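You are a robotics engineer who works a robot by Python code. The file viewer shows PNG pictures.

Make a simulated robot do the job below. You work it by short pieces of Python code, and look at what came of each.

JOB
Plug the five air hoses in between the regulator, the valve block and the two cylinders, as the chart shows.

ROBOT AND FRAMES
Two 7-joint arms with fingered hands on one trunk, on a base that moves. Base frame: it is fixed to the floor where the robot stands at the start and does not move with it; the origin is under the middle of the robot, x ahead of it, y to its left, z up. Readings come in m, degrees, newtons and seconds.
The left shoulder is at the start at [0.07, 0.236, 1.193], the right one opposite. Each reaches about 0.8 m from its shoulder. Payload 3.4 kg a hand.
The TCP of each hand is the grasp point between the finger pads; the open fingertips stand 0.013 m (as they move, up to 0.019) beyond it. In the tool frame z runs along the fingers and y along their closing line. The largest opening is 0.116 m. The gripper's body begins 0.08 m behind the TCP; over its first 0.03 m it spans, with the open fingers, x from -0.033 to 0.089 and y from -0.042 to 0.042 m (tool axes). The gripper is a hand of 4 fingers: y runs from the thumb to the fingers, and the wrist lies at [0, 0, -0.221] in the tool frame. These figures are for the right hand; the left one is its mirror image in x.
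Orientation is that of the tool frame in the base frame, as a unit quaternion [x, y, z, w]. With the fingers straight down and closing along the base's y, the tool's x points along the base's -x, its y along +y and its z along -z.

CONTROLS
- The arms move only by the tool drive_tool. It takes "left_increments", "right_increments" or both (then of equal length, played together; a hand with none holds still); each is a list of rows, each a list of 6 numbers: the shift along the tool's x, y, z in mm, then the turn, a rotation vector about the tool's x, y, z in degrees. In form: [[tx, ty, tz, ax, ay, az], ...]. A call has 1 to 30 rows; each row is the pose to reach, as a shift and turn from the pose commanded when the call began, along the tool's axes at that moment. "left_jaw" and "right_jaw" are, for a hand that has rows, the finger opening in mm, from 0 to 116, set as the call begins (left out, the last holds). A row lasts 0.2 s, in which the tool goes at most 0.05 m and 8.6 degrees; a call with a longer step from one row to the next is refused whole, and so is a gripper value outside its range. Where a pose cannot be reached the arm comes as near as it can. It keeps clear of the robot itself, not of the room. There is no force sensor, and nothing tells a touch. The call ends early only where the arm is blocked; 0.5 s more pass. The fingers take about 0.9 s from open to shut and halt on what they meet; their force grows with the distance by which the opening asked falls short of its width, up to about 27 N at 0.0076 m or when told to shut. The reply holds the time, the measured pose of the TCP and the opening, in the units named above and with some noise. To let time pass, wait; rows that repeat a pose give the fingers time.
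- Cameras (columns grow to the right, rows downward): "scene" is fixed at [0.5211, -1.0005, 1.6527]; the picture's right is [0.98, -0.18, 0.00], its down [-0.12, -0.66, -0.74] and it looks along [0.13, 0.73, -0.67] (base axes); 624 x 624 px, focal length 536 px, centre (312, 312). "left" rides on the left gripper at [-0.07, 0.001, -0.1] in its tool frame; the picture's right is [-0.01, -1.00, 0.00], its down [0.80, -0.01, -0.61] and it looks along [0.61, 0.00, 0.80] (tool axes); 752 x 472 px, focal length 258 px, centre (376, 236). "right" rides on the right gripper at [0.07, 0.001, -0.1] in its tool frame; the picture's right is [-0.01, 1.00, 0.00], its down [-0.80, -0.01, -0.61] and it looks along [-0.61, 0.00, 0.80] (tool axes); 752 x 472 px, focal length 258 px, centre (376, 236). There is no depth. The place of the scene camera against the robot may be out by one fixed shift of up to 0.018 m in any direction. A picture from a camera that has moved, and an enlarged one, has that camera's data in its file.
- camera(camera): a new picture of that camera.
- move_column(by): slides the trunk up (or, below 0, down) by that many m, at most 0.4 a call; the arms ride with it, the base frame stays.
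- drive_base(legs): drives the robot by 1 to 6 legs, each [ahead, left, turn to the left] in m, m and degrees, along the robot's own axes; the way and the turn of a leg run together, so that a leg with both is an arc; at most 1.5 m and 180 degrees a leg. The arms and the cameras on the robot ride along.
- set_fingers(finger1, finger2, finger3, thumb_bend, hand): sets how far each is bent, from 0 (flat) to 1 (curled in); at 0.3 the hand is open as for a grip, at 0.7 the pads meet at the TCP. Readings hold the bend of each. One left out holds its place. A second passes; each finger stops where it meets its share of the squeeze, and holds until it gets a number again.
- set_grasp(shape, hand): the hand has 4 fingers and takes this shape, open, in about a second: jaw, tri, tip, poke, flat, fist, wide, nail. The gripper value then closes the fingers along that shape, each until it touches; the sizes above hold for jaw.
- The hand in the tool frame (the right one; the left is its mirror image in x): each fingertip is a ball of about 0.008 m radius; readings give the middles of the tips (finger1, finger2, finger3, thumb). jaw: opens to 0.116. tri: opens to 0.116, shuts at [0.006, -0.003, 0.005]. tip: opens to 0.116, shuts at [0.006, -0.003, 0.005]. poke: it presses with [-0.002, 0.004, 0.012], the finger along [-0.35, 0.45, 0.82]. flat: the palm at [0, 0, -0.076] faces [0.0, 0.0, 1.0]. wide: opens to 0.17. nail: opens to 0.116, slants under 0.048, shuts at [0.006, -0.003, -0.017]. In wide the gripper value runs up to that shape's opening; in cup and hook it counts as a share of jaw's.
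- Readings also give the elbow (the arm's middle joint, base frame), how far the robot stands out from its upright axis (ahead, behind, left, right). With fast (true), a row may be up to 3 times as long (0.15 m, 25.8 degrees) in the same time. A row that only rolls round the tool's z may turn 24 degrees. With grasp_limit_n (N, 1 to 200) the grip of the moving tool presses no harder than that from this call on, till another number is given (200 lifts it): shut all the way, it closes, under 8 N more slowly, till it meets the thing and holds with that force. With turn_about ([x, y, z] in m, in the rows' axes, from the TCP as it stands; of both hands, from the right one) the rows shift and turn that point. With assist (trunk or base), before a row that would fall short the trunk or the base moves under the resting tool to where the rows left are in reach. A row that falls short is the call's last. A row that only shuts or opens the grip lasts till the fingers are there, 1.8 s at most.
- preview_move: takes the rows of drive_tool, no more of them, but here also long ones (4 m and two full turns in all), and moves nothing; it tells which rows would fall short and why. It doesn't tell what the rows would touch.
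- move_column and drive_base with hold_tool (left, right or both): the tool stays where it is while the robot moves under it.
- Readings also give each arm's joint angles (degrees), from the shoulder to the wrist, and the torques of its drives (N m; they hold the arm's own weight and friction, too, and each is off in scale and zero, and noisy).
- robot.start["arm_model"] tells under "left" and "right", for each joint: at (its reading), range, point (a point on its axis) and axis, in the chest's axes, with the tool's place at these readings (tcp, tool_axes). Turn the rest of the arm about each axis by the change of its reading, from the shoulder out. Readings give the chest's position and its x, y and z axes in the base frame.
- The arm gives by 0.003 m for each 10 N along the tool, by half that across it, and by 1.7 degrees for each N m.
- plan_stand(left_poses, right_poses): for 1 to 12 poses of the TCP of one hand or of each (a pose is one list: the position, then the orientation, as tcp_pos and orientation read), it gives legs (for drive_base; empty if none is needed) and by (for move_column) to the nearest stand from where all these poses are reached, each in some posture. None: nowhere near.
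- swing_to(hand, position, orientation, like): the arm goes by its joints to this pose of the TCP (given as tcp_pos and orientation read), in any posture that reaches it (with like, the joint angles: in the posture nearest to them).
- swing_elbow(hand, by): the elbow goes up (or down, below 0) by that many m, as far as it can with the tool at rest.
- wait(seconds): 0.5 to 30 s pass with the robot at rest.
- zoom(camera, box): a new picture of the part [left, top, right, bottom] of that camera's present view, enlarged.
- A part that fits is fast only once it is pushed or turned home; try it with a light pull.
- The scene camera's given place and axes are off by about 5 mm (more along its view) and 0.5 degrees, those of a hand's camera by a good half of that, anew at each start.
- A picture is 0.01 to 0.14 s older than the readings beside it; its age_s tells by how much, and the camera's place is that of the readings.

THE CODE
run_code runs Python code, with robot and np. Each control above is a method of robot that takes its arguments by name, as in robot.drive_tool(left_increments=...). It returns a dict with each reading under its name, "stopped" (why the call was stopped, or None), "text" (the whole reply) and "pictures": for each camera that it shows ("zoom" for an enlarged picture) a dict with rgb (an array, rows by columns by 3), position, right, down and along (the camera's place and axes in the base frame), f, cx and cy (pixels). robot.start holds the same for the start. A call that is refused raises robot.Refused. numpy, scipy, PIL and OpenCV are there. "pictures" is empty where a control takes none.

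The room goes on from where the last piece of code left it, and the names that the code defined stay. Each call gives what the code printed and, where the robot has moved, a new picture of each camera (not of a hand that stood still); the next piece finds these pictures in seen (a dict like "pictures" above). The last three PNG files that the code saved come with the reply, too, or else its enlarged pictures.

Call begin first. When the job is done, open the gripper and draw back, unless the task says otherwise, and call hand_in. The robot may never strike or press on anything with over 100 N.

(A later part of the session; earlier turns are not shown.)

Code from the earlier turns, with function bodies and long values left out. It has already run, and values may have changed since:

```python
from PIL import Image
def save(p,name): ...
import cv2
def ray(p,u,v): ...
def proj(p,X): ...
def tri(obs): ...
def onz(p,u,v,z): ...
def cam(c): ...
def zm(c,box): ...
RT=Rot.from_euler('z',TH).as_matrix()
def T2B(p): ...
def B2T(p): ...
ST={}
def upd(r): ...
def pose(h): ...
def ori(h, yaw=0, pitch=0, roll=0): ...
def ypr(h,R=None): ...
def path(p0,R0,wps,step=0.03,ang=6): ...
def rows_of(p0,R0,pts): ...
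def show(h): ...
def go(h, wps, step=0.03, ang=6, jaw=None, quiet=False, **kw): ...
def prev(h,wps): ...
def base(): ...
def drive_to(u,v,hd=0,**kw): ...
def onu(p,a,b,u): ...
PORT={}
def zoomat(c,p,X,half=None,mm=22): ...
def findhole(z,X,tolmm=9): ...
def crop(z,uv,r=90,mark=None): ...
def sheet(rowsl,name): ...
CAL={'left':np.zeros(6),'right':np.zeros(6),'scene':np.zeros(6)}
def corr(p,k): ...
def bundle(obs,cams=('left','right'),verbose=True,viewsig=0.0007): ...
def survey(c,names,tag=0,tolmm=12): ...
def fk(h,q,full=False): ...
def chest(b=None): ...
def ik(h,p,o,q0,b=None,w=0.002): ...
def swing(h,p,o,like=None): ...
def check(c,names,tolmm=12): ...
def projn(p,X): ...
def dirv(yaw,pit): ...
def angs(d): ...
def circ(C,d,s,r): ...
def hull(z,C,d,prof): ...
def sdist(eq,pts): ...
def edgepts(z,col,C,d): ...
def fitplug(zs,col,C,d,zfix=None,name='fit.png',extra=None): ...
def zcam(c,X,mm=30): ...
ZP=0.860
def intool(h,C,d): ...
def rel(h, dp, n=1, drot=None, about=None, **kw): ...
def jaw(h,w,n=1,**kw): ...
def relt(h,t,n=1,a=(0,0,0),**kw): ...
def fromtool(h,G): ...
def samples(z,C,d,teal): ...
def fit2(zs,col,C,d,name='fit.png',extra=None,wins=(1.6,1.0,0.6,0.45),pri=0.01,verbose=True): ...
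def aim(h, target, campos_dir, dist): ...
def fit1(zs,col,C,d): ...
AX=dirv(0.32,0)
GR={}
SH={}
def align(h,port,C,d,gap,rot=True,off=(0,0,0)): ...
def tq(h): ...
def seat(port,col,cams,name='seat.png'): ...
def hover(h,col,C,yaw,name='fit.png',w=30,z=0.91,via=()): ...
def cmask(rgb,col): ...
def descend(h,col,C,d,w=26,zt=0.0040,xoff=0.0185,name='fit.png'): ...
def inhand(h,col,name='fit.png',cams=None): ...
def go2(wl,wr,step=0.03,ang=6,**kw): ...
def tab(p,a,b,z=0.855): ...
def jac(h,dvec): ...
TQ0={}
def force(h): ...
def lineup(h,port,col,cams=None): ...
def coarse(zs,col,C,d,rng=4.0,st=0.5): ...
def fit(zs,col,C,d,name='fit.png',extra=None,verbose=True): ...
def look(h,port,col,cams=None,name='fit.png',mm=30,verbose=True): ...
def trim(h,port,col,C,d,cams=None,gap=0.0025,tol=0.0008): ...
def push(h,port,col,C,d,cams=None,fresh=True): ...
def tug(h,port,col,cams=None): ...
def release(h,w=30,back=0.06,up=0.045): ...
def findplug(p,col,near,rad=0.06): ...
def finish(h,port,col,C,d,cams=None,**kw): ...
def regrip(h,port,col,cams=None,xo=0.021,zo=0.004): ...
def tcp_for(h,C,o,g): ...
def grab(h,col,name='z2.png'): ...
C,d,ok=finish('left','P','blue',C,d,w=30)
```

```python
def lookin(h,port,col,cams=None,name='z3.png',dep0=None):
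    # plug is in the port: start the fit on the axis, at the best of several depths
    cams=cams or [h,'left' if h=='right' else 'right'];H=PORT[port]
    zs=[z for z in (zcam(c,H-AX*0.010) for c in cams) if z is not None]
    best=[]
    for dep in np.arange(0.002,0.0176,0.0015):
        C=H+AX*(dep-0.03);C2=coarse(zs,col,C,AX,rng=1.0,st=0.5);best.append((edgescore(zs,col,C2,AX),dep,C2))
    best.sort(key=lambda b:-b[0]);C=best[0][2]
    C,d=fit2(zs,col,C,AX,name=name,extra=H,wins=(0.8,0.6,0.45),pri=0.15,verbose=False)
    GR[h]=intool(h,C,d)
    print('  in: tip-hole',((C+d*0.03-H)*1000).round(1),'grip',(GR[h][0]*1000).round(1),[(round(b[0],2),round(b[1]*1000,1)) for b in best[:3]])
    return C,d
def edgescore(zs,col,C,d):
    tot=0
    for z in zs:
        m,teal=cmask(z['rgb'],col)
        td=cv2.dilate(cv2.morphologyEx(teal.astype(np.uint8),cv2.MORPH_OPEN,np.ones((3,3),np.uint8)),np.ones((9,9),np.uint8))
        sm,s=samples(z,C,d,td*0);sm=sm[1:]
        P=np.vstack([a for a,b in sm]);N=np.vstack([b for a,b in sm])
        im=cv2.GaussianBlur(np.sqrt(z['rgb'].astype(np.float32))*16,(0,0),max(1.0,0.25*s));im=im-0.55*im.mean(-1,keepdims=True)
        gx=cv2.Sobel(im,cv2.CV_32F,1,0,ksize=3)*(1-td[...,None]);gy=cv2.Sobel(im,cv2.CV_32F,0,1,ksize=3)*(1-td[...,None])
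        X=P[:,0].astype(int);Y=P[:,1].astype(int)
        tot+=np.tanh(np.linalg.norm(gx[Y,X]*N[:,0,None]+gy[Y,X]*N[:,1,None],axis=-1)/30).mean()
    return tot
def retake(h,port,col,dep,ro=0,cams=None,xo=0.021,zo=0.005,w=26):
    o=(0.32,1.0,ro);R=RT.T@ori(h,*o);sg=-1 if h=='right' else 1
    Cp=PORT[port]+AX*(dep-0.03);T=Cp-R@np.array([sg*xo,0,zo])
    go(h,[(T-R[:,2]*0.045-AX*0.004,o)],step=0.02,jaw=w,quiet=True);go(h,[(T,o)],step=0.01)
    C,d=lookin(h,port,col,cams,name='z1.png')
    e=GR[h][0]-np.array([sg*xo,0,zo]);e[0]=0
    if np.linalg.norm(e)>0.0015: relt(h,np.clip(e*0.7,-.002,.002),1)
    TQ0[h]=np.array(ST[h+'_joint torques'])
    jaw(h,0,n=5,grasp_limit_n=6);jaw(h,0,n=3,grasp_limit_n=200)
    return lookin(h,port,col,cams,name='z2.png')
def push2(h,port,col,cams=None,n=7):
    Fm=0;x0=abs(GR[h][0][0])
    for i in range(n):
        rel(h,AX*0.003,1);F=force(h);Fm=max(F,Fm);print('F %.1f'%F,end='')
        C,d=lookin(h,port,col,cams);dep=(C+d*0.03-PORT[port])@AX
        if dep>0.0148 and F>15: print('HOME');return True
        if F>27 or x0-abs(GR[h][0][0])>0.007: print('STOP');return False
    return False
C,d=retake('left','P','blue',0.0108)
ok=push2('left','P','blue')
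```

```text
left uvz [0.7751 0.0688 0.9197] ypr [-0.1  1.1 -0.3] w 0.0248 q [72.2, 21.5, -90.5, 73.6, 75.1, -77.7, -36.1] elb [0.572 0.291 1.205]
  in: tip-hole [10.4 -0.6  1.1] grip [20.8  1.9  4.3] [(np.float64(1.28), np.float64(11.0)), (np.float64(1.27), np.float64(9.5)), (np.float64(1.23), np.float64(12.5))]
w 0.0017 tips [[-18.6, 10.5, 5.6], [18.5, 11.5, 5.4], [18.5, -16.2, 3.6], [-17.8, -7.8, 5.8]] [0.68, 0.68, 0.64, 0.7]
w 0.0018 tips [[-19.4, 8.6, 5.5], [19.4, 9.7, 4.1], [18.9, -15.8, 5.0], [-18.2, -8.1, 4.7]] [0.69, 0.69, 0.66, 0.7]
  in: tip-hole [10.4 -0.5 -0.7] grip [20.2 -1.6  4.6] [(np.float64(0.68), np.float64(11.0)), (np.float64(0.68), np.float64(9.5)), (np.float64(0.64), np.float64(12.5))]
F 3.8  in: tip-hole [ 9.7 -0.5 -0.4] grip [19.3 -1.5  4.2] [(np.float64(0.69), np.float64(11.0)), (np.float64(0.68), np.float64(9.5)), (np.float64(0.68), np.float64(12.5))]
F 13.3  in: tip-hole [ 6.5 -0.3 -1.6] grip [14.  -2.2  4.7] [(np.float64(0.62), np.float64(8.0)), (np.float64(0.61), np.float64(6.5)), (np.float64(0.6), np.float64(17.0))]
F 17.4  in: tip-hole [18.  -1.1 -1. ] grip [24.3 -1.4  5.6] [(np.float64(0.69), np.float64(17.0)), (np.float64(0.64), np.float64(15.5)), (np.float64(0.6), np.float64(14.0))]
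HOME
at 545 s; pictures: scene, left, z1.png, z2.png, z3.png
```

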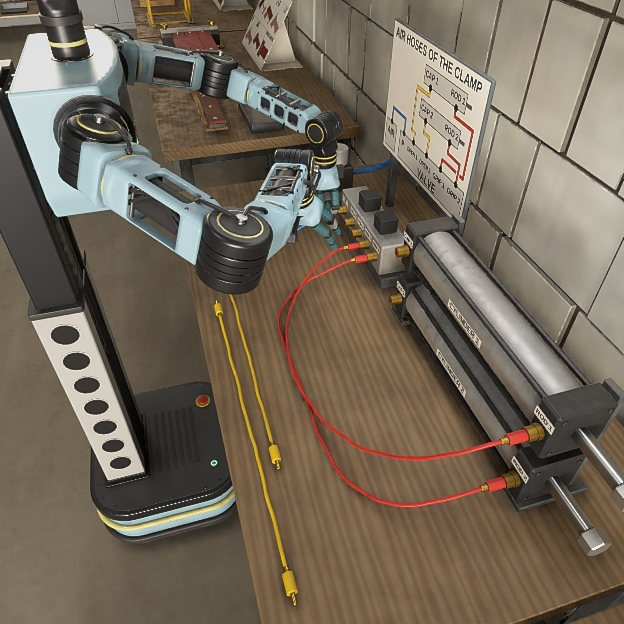

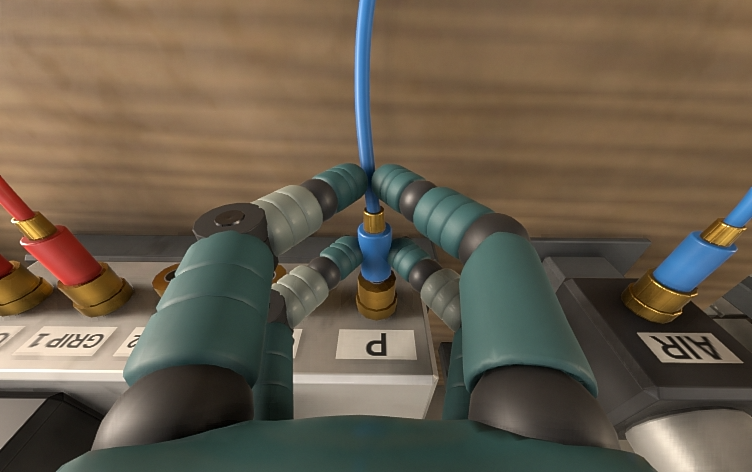

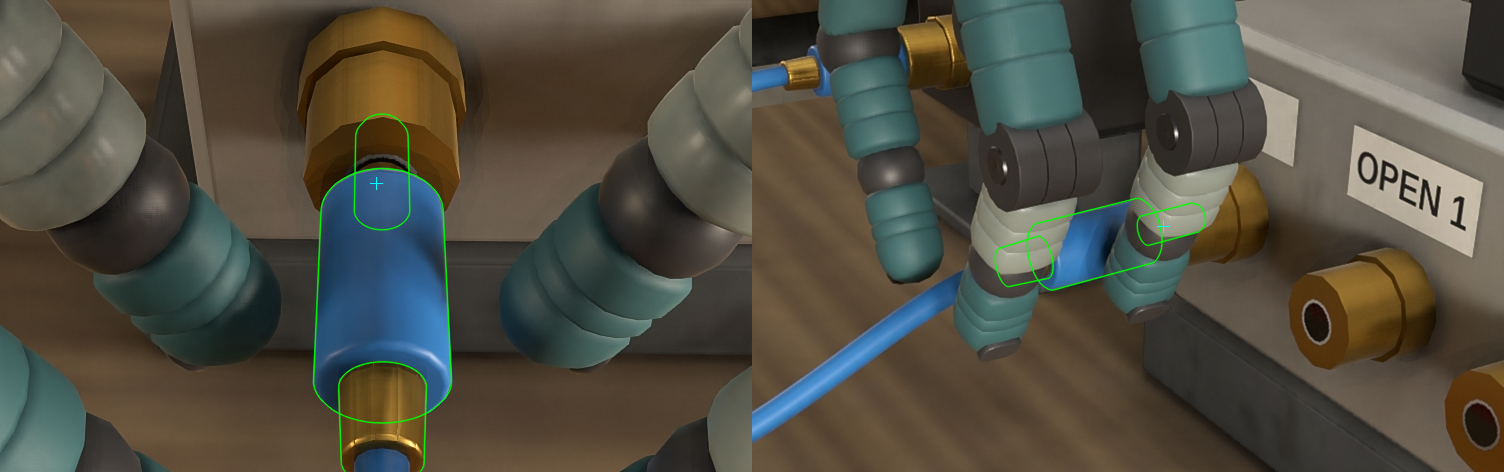

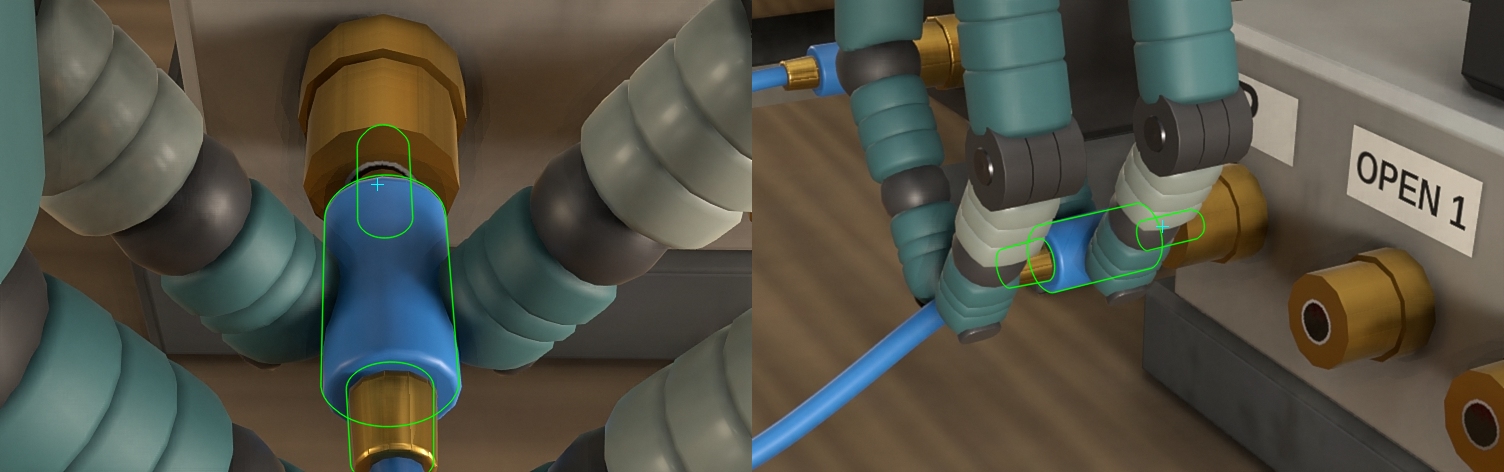

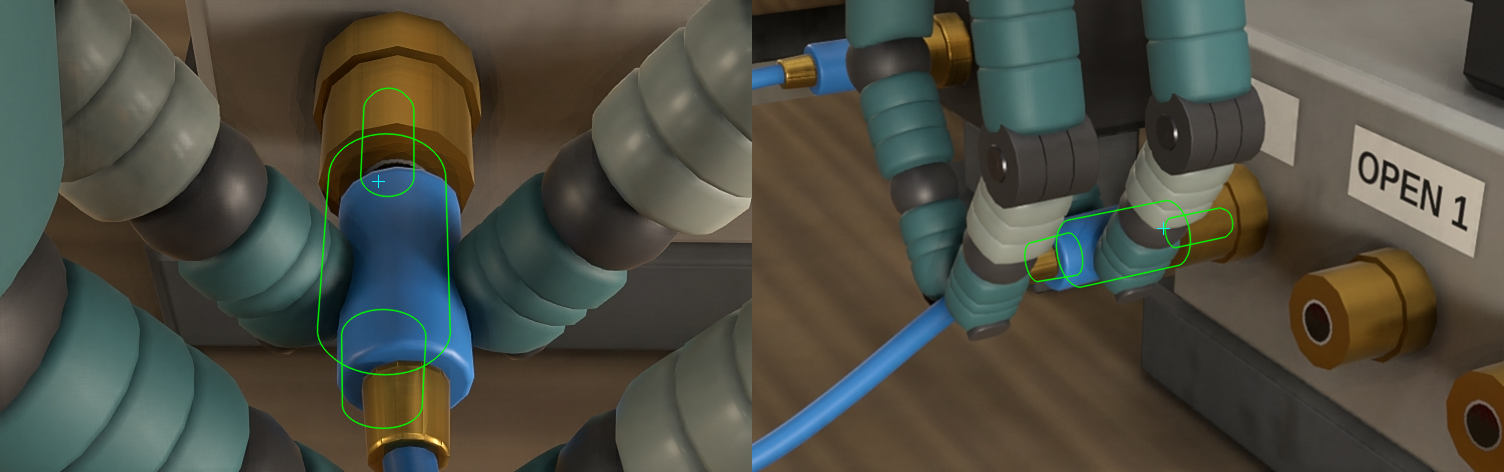

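```python
def peek(h,port,name='z1.png',cams=None):
    cams=cams or [h,'left' if h=='right' else 'right']
    ims=[zcam(c,PORT[port]-AX*0.008,mm=24)['rgb'][::-1,::-1] for c in cams];Image.fromarray(np.hstack(ims)).save(name)
tq('left');rel('left',AX*0.003,1);tq('left');print(force('left'));peek('left','P')
```

```text
tq [18.4, 1.53, 6.56, -2.7, -2.64, 2.66, 0.14] tcp [0.7792 0.0651 0.9203] w 0.0016
   tq [18.08, 1.61, 6.63, -0.84, -2.15, 2.43, 0.15] tcp [0.7825 0.0651 0.9211] w 0.0017
15.004064985058303
at 545 s; pictures: scene, left, z1.png
```

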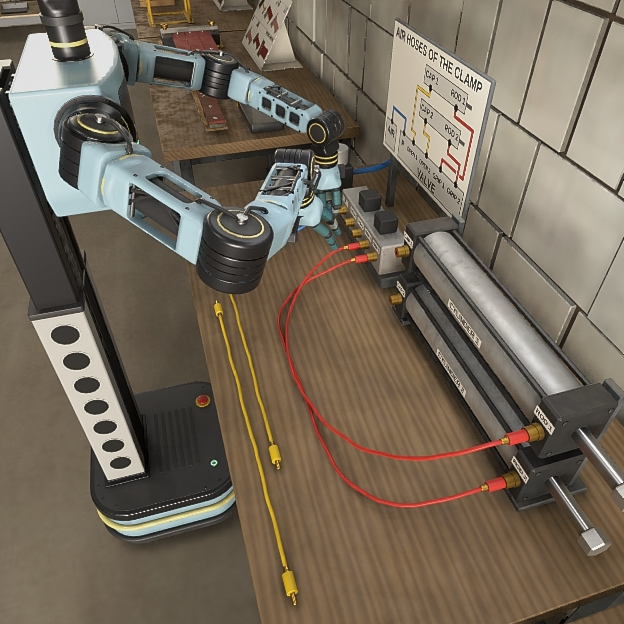

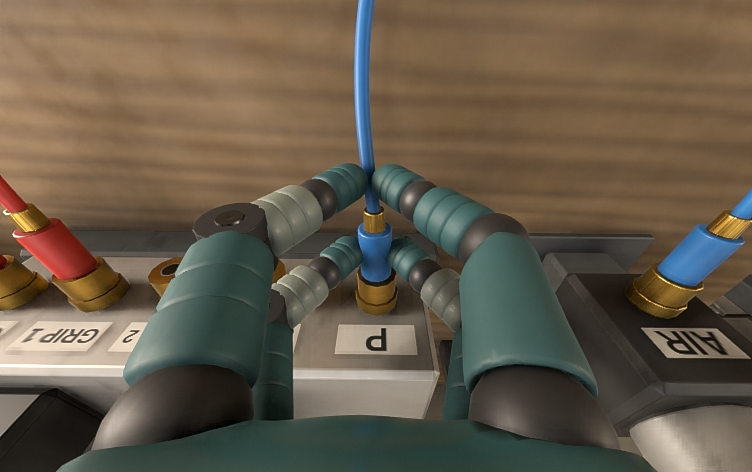

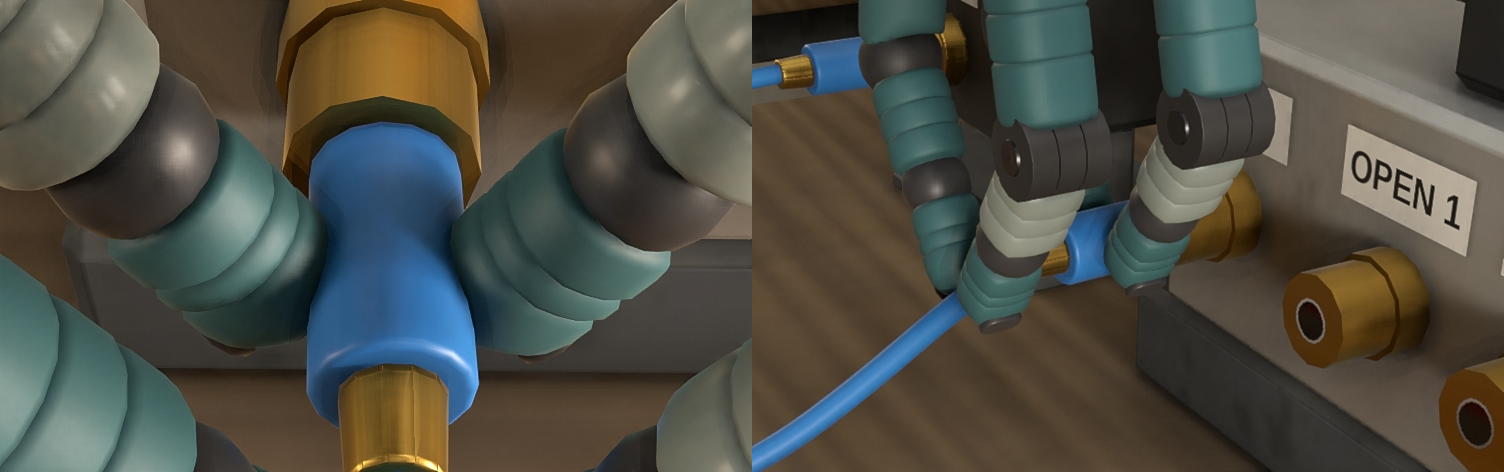

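```python
def tug2(h,port,Fp=-8):
    for i in range(10):
        F=force(h)
        if F<Fp: break
        rel(h,-AX*float(np.clip((F-Fp+1)/4.5,1.2,4.5))/1000,1)
    print('pull F %.1f'%force(h));peek(h,port,'z2.png')
    rel(h,AX*0.003,1);print('F %.1f'%force(h))
rel('left',AX*0.002,1);print(force('left'));peek('left','P')
tug2('left','P');release('left',w=30);seat('P','blue',['left','right'])
```

```text
19.212901634713596
pull F -9.2
F -5.4
w 0.0308 tips [[-18.7, 22.9, 5.0], [18.9, 24.0, 5.6], [18.5, -24.8, 3.3], [-18.1, -23.0, 5.0]] [0.59, 0.59, 0.59, 0.6]
left uvz [0.7145 0.0628 1.0155] ypr [ 0.2  1.2 -0.3] w 0.0305 q [80.0, 31.2, -86.8, 98.6, 80.1, -88.4, -22.4] elb [0.567 0.335 1.247]
plug C [0.8023 0.0663 0.9159] yaw/pitch [1.8 1. ] [(164, 0.11), (144, 0.12)]
P tip-hole [16.7 -0.5  0.4]
at 552 s; pictures: scene, left, z1.png, z2.png, seat.png
```

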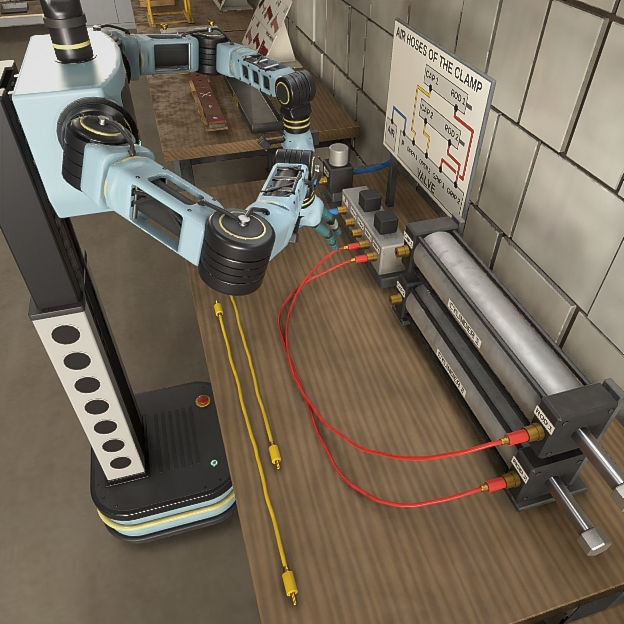

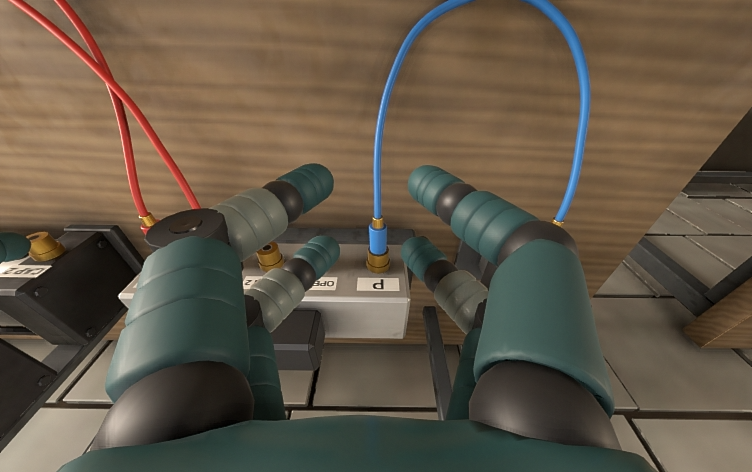

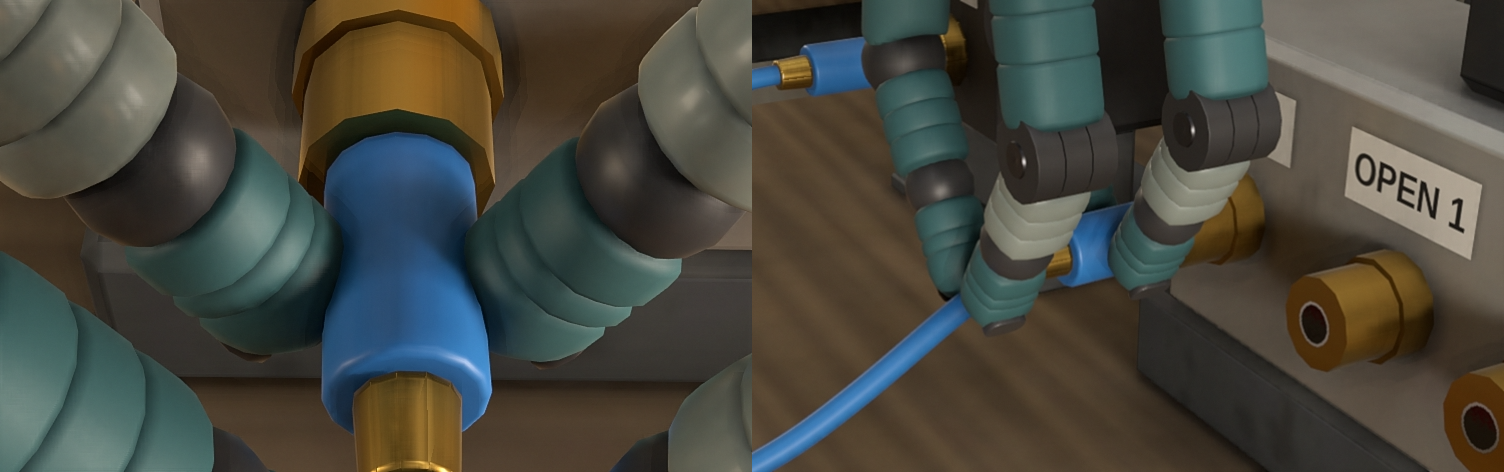

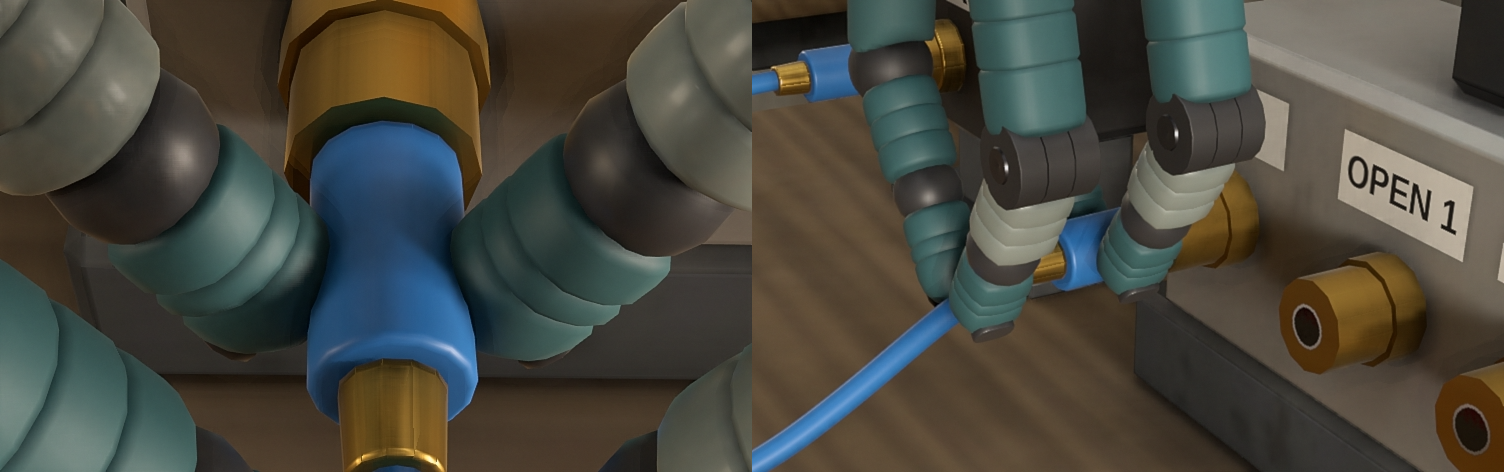

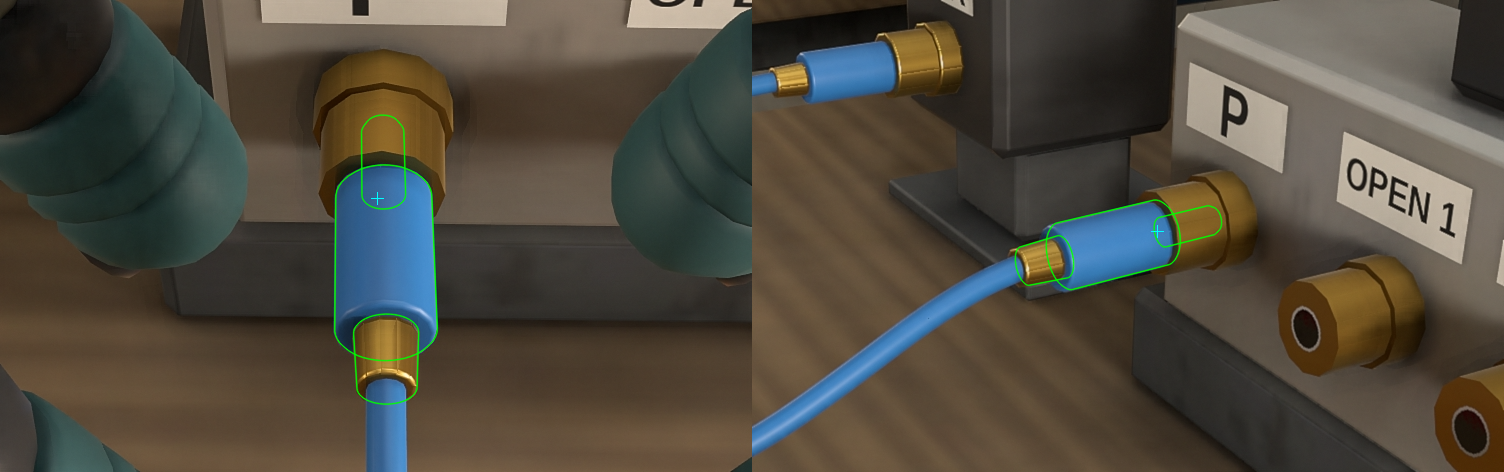

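```python
go('right',[((0.64,-0.25,1.06),(20,10,0)),((0.62,-0.30,1.08),(-20,0,0))],jaw=28)
go('left',[((0.64,0.2,1.08),(20,0,0))])
drive_to(0.13,-0.25,0);show('left');show('right')
go2(((0.50,0.02,0.98),(90,0,0)),((0.50,-0.53,0.98),(-90,0,0)))
pl=corr(cam('left'),CAL['left']);pr=corr(cam('right'),CAL['right'])
CL=findplug(pl,'yellow',(0.5,0.047));CR=findplug(pr,'yellow',(0.5,-0.55));print(CL,CR)
CL,dL=hover('left','yellow',CL,92,name='z1.png');CR,dR=hover('right','yellow',CR,-90,name='z2.png')
```

```text
right uvz [ 0.6207 -0.3034  1.08  ] ypr [-20.1   0.4   0.2] w 0.0272 q [76.3, 77.8, -73.7, 128.6, 89.1, -93.8, -19.8] elb [ 0.398 -0.514  1.282]
left uvz [0.6387 0.2031 1.0811] ypr [19.9  0.4  0.1] w 0.0305 q [81.8, 64.5, -79.1, 125.5, 88.7, -94.8, -9.2] elb [0.464 0.455 1.276]
base [ 0.133 -0.247 -0.5  ]
left uvz [ 0.5268 -0.0291  1.0811] ypr [19.7  0.3  0.3] w 0.0305 q [81.8, 64.4, -79.1, 125.4, 88.7, -95.0, -9.2] elb [0.353 0.222 1.282]
right uvz [ 0.5069 -0.5342  1.0803] ypr [-20.2   0.5   0.1] w 0.0272 q [76.4, 77.7, -73.8, 128.5, 89.0, -93.8, -19.9] elb [ 0.287 -0.745  1.281]
left uvz [0.4993 0.02   0.9796] ypr [90.  -0.  -0.2] w 0.0305 q [66.3, 75.8, -83.6, 128.2, 75.0, -80.4, 53.9] elb [0.297 0.246 1.257]
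right uvz [ 0.4995 -0.5314  0.9784] ypr [-90.2   0.2  -0.2] w 0.0272 q [62.5, 75.7, -79.1, 126.2, 75.2, -81.5, 50.6] elb [ 0.287 -0.741  1.254]
[0.4989 0.0532 0.86  ] [ 0.4984 -0.5531  0.86  ]
left uvz [0.501  0.0361 0.9097] ypr [92.  -0.1  0.3] w 0.0305 q [63.7, 73.0, -93.0, 120.1, 68.5, -70.1, 53.6] elb [0.305 0.239 1.244]
plug C [0.4993 0.0523 0.8599] yaw/pitch [92.1 -0.6] [(209, 0.12, 1.0)]
plug C [0.4993 0.0523 0.8599] yaw/pitch [92.  -0.4] [(245, 0.1, 1.0)]
right uvz [ 0.4982 -0.5318  0.9108] ypr [-90.1  -0.1   0.1] w 0.0289 q [57.2, 72.4, -85.6, 120.4, 67.1, -72.0, 50.7] elb [ 0.295 -0.738  1.238]
plug C [ 0.4976 -0.5486  0.86  ] yaw/pitch [-90.7  -0.3] [(213, 0.04, 1.0)]
plug C [ 0.4976 -0.5486  0.86  ] yaw/pitch [-90.7  -0.3] [(245, 0.04, 0.99)]
at 565 s; pictures: scene, right, left, z1.png, z2.png
```

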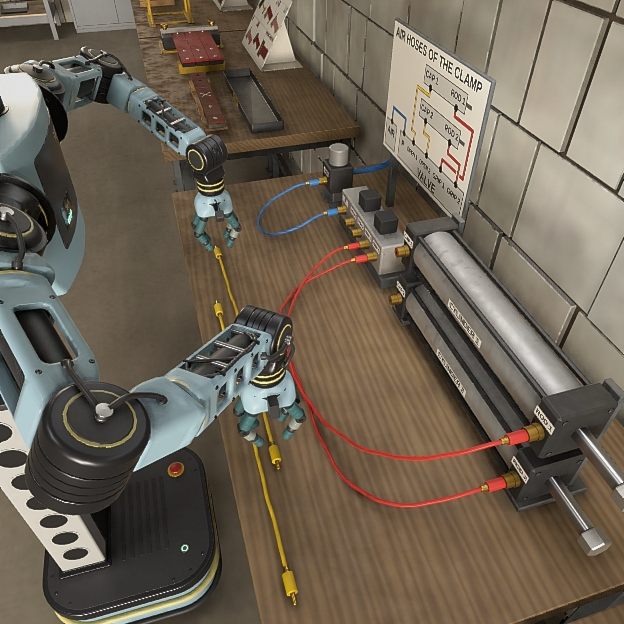

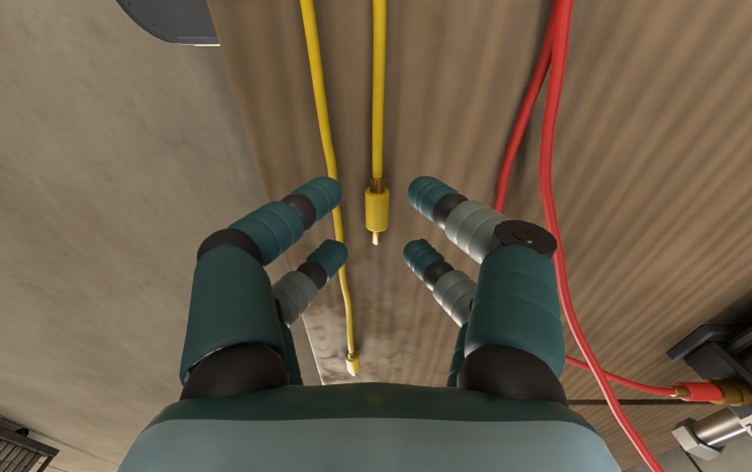

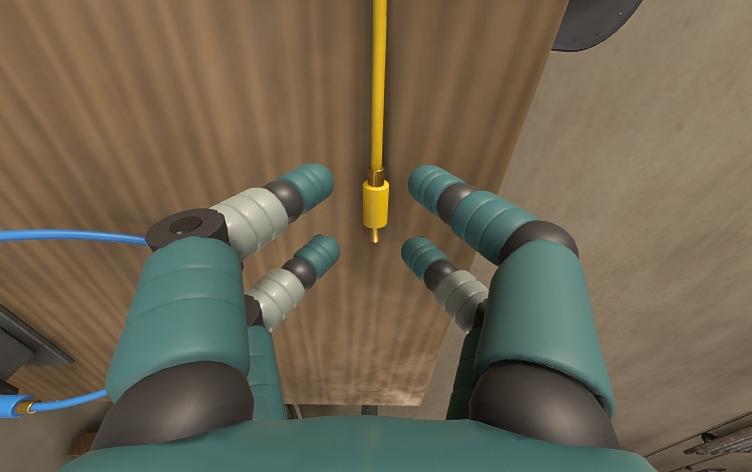

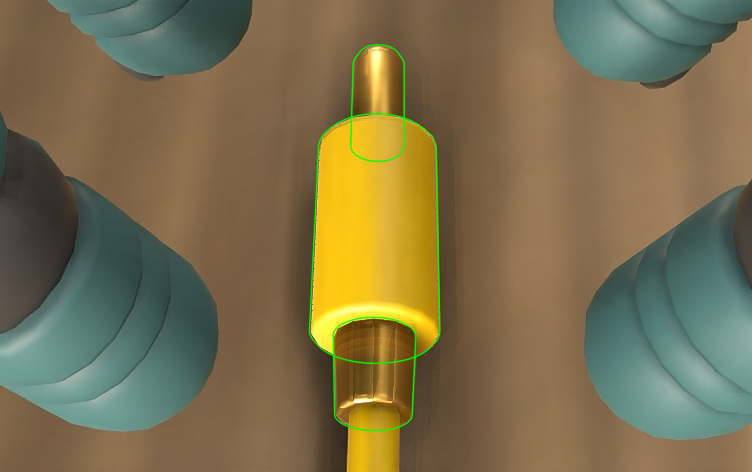

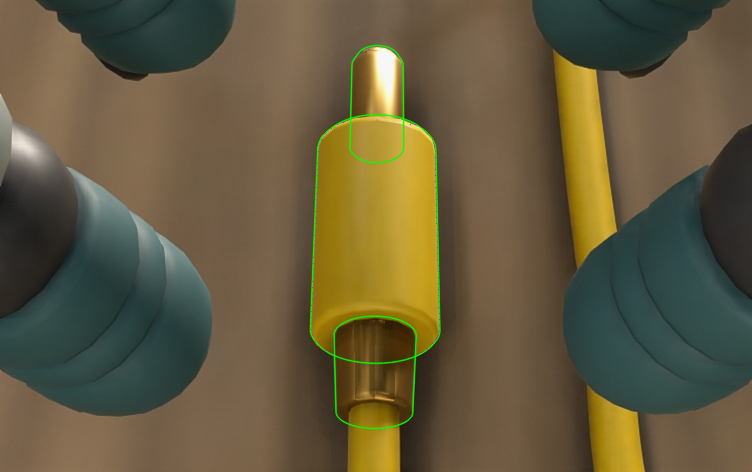

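```python
def close_on(h):
    g=GR[h][0];zt=0.5*g[2]+0.5*(ST[h+'_tcp_pos'][2]-ZP)
    if zt>0.0062 and ST[h+'_tcp_pos'][2]>0.8645: relt(h,(0,0,min(0.002,zt-0.005)),1)
    jaw(h,0,n=6,grasp_limit_n=6);sg=-1 if h=='right' else 1
    GR[h]=(np.array([g[0],0,0.0055]),np.array([sg*1.,0,0]));jaw(h,0,n=3,grasp_limit_n=200)
CR,dR=descend('right','yellow',CR,dR,w=21,xoff=0.0195,name=None);close_on('right')
CL,dL=descend('left','yellow',CL,dL,w=26,xoff=0.0195,name=None);close_on('left')
a=B2T(ST['left_tcp_pos']);b=B2T(ST['right_tcp_pos'])
go2(((a[0],a[1]-0.004,0.90),(91,0,0)),((b[0],b[1]+0.004,0.90),(-90,0,0)),step=0.008)
inhand('left','yellow','z1.png');inhand('right','yellow','z2.png')
```

```text
plug C [ 0.4995 -0.5525  0.8566] yaw/pitch [-90.7   2.2] [(271, 0.11, 0.83)]
  in tool [-19.4   2.2  12.4] [-1.    -0.002  0.017] tcp z 0.8718
plug C [ 0.4986 -0.5514  0.8577] yaw/pitch [-90.6   0.1] [(303, 0.06, 0.72)]
  in tool [-21.2  -2.4   5.4] [-1.    -0.001  0.008] tcp z 0.8639
   tq [6.82, 5.33, 4.34, 1.49, 0.06, 0.06, 0.03] tcp [ 0.4989 -0.5295  0.8633] w 0.0209
w 0.0025 tips [[19.3, 9.0, 6.4], [-19.3, 14.7, 4.6], [-19.1, -13.1, 4.5], [18.7, -10.1, 5.9]] [0.69, 0.66, 0.67, 0.7]
w 0.0028 tips [[19.0, 8.2, 5.7], [-19.1, 13.9, 4.2], [-19.8, -11.9, 3.2], [19.3, -9.1, 4.2]] [0.7, 0.67, 0.68, 0.7]
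plug C [0.4986 0.0543 0.8564] yaw/pitch [92.1  3.1] [(233, 0.07, 0.98)]
  in tool [22.   0.3 14.5] [1.    0.006 0.006] tcp z 0.873
plug C [0.4989 0.0518 0.8579] yaw/pitch [91.5  0.1] [(236, 0.05, 1.0)]
  in tool [17.5  0.9  6. ] [1.    0.004 0.005] tcp z 0.8643
   tq [5.96, 3.81, 4.17, 1.6, 0.21, 0.19, 0.13] tcp [0.4985 0.0341 0.8643] w 0.0242
w 0.0017 tips [[-18.6, 10.3, 5.2], [18.5, 13.2, 4.2], [19.9, -13.6, 4.2], [-17.8, -8.0, 6.5]] [0.68, 0.66, 0.67, 0.7]
w 0.0012 tips [[-19.3, 9.7, 5.2], [18.9, 12.6, 3.5], [18.9, -12.3, 4.1], [-17.8, -8.0, 6.5]] [0.68, 0.67, 0.68, 0.7]
left uvz [0.5    0.0302 0.898 ] ypr [91.2  0.3 -0.2] w 0.0012 q [61.4, 71.6, -92.6, 119.9, 65.9, -69.4, 54.6] elb [0.306 0.238 1.239]
right uvz [ 0.4988 -0.5275  0.9012] ypr [-90.    0.4   0.1] w 0.0028 q [55.5, 70.4, -85.1, 119.2, 65.4, -72.2, 51.9] elb [ 0.299 -0.73   1.23 ]
plug C [0.501  0.0493 0.8905] yaw/pitch [92.5  2.3] [(143, 0.06)]
  grip [19.   1.4  7.6] [ 0.999 -0.023 -0.034] tips [[-19.3, 9.7, 5.2], [18.9, 12.6, 3.5], [18.9, -12.3, 4.1], [-17.8, -8.0, 6.5]]
plug C [ 0.499  -0.5486  0.8942] yaw/pitch [-88.5   3.9] [(137, 0.05)]
  grip [-21.1   0.3   7.2] [-0.998  0.027 -0.06 ] tips [[19.0, 8.2, 5.7], [-19.1, 13.9, 4.2], [-19.1, -10.5, 3.7], [19.3, -9.1, 4.2]]
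at 578 s; pictures: scene, right, left, z1.png, z2.png
```

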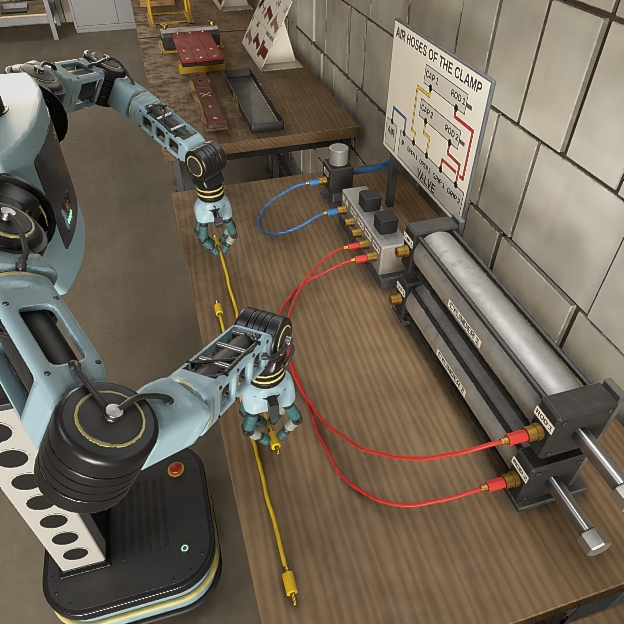

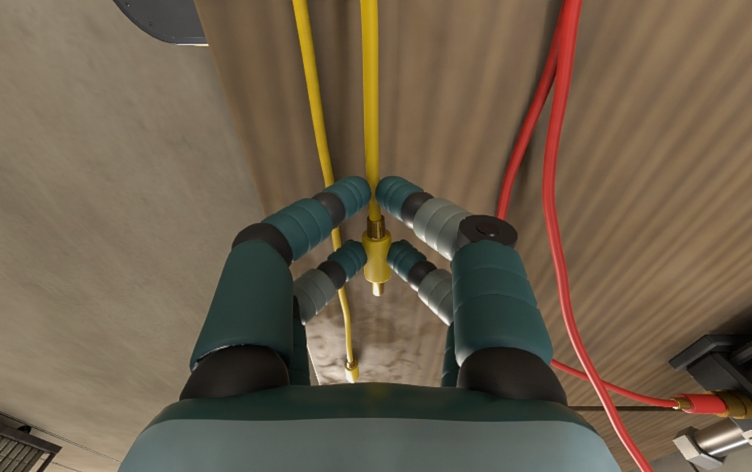

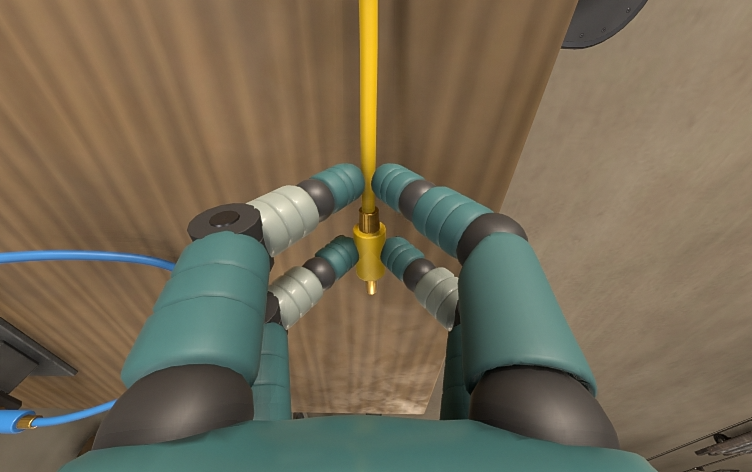

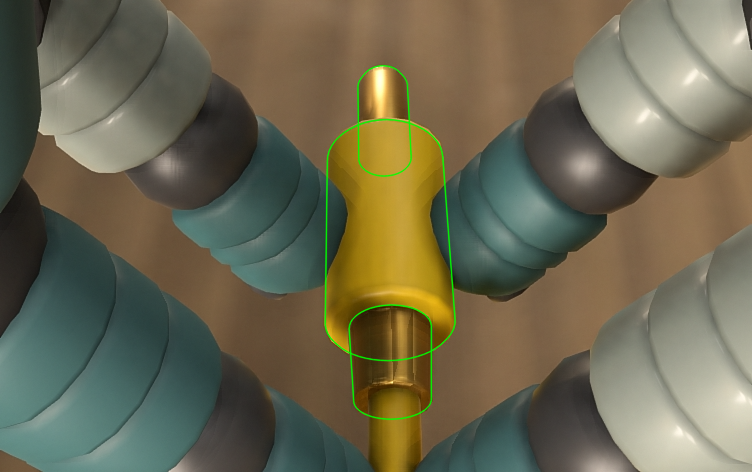

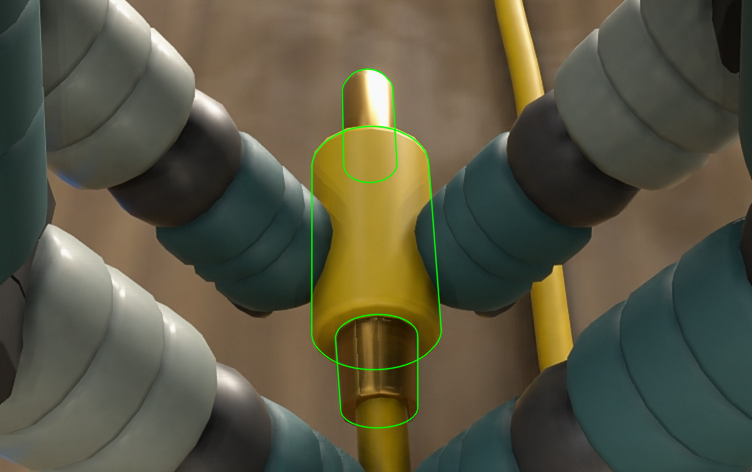

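```python
go2(((0.50,0.025,0.98),(88,0,0)),((0.50,-0.522,0.98),(-88,0,0)),step=0.015)
go2(((0.52,-0.02,1.06),(55,0,0)),((0.52,-0.48,1.06),(-55,0,0)),step=0.015,ang=4)
go2(((0.54,-0.125,1.08),(0,0,0)),((0.54,-0.385,1.08),(0,0,0)),step=0.015,ang=4)
drive_to(0.26,-0.16,base()[2]);show('left');show('right')
```

```text
left uvz [0.4994 0.0261 0.9825] ypr [87.9 -0.2  0.3] w 0.0012 q [68.2, 76.5, -85.1, 127.7, 76.1, -80.2, 50.6] elb [0.297 0.247 1.263]
right uvz [ 0.5002 -0.5225  0.9807] ypr [-88.2  -0.3  -0.2] w 0.0028 q [61.8, 74.6, -78.2, 126.5, 75.0, -81.9, 49.8] elb [ 0.292 -0.741  1.253]
left uvz [ 0.5207 -0.0225  1.057 ] ypr [55.   0.1  0.2] w 0.0011 q [76.3, 66.4, -78.6, 126.7, 84.7, -92.3, 25.2] elb [0.342 0.227 1.27 ]
right uvz [ 0.5197 -0.4781  1.0583] ypr [-55.1  -0.3   0. ] w 0.0027 q [71.8, 65.5, -73.5, 126.0, 83.9, -94.1, 23.7] elb [ 0.337 -0.724  1.267]
left uvz [ 0.5383 -0.1241  1.079 ] ypr [-0.1  0.6 -0.4] w 0.0011 q [80.7, 44.8, -79.3, 119.0, 85.5, -96.3, -16.4] elb [0.421 0.16  1.267]
right uvz [ 0.5392 -0.3857  1.0811] ypr [ 0.2  0.1 -0.3] w 0.0023 q [76.4, 44.8, -74.4, 118.2, 83.9, -99.9, -19.2] elb [ 0.41  -0.66   1.255]
base [ 0.26  -0.158 -0.2  ]
left uvz [ 0.6656 -0.0323  1.0813] ypr [ 0.2  0.3 -0. ] w 0.0001 q [80.8, 44.6, -79.3, 118.6, 85.8, -96.6, -16.5] elb [0.547 0.25  1.265]
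right uvz [ 0.6665 -0.2956  1.0813] ypr [ 0.5  0.2 -0.4] w 0.0023 q [76.4, 44.8, -74.4, 118.1, 83.9, -99.9, -19.2] elb [ 0.54  -0.565  1.255]
at 589 s; pictures: scene, right, left
```

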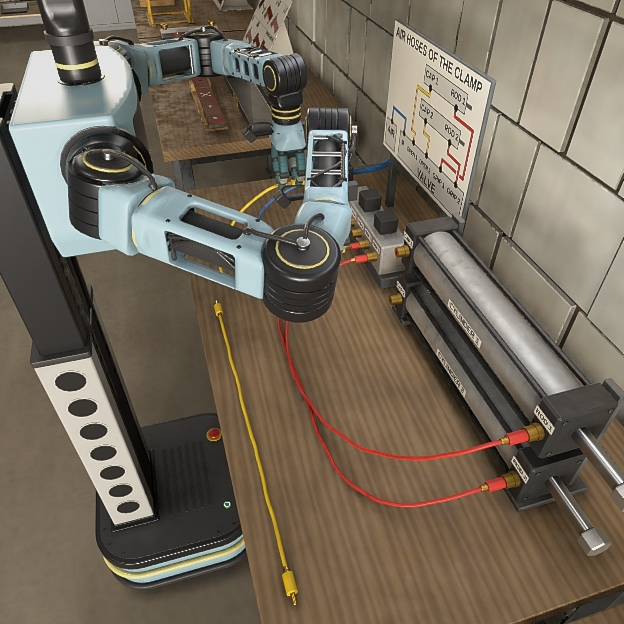

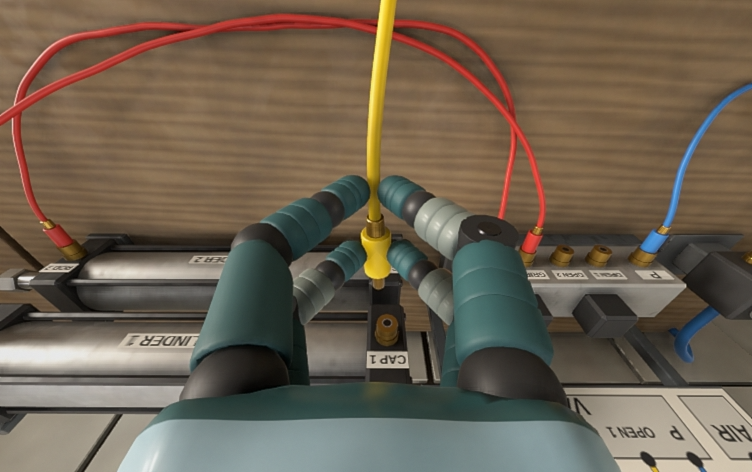

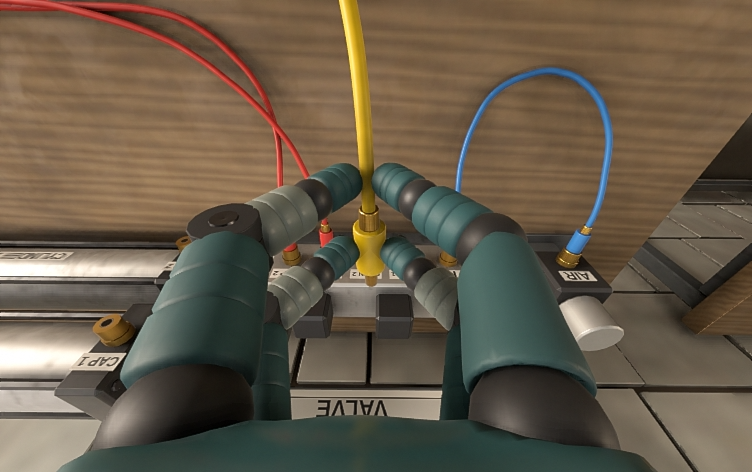

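```python
go2(((0.73,-0.042,1.02),(0,0,0)),((0.71,-0.27,1.02),(0,0,0)),step=0.015)
go2(((0.735,-0.042,0.924),(0,0,0)),((0.715,-0.27,0.93),(0,0,0)),step=0.012)
inhand('left','yellow','z1.png');inhand('right','yellow','z2.png')
SH.clear();C,d=look('left','OPEN2','yellow')
```

```text
left uvz [ 0.7298 -0.0425  1.017 ] ypr [ 0.1 -0.   0. ] w 0.0002 q [76.1, 36.7, -83.3, 100.5, 78.7, -90.4, -26.4] elb [0.564 0.216 1.247]
right uvz [ 0.7106 -0.2693  1.0205] ypr [-0.  -0.1  0. ] w 0.0023 q [72.2, 36.3, -79.0, 104.4, 76.2, -93.7, -23.9] elb [ 0.559 -0.535  1.233]
left uvz [ 0.732  -0.0434  0.9282] ypr [ 0.1  0.1 -0.1] w 0.0002 q [68.5, 33.8, -88.9, 93.0, 71.3, -80.2, -28.9] elb [0.559 0.205 1.211]
right uvz [ 0.7121 -0.2689  0.93  ] ypr [-0.1 -0.1  0.1] w 0.0023 q [63.9, 34.1, -84.1, 97.3, 67.5, -83.9, -26.8] elb [ 0.551 -0.523  1.195]
plug C [ 0.7517 -0.0444  0.9166] yaw/pitch [ 1.6 -4.8] [(132, 0.06)]
  grip [19.7  1.  11.6] [ 0.996 -0.026  0.085] tips [[-18.8, 11.1, 4.7], [19.5, 13.5, 4.1], [18.8, -12.7, 4.6], [-18.7, -7.8, 5.8]]
plug C [ 0.7337 -0.2683  0.9211] yaw/pitch [ 1.7 -2.3] [(137, 0.06)]
  grip [-21.6   0.6   8.8] [-0.999  0.032  0.039] tips [[18.6, 9.0, 6.3], [-18.8, 14.4, 4.4], [-18.6, -11.7, 4.6], [18.7, -9.9, 6.4]]
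   left shift [0.3 1.  0.6]   right shift [ 0.3 -0.7 -1.1]plug C [ 0.7525 -0.0434  0.9166] yaw/pitch [ 1.7 -4.3] [(135, 0.05), (126, 0.09)]
  tip-hole mm [-33.7  -0.6  -1.5] ang [ 1.7 -4.3] grip [20.5 -0.  11.6] [ 0.997 -0.027  0.076]
at 593 s; pictures: scene, right, left, z1.png, z2.png, fit.png
```

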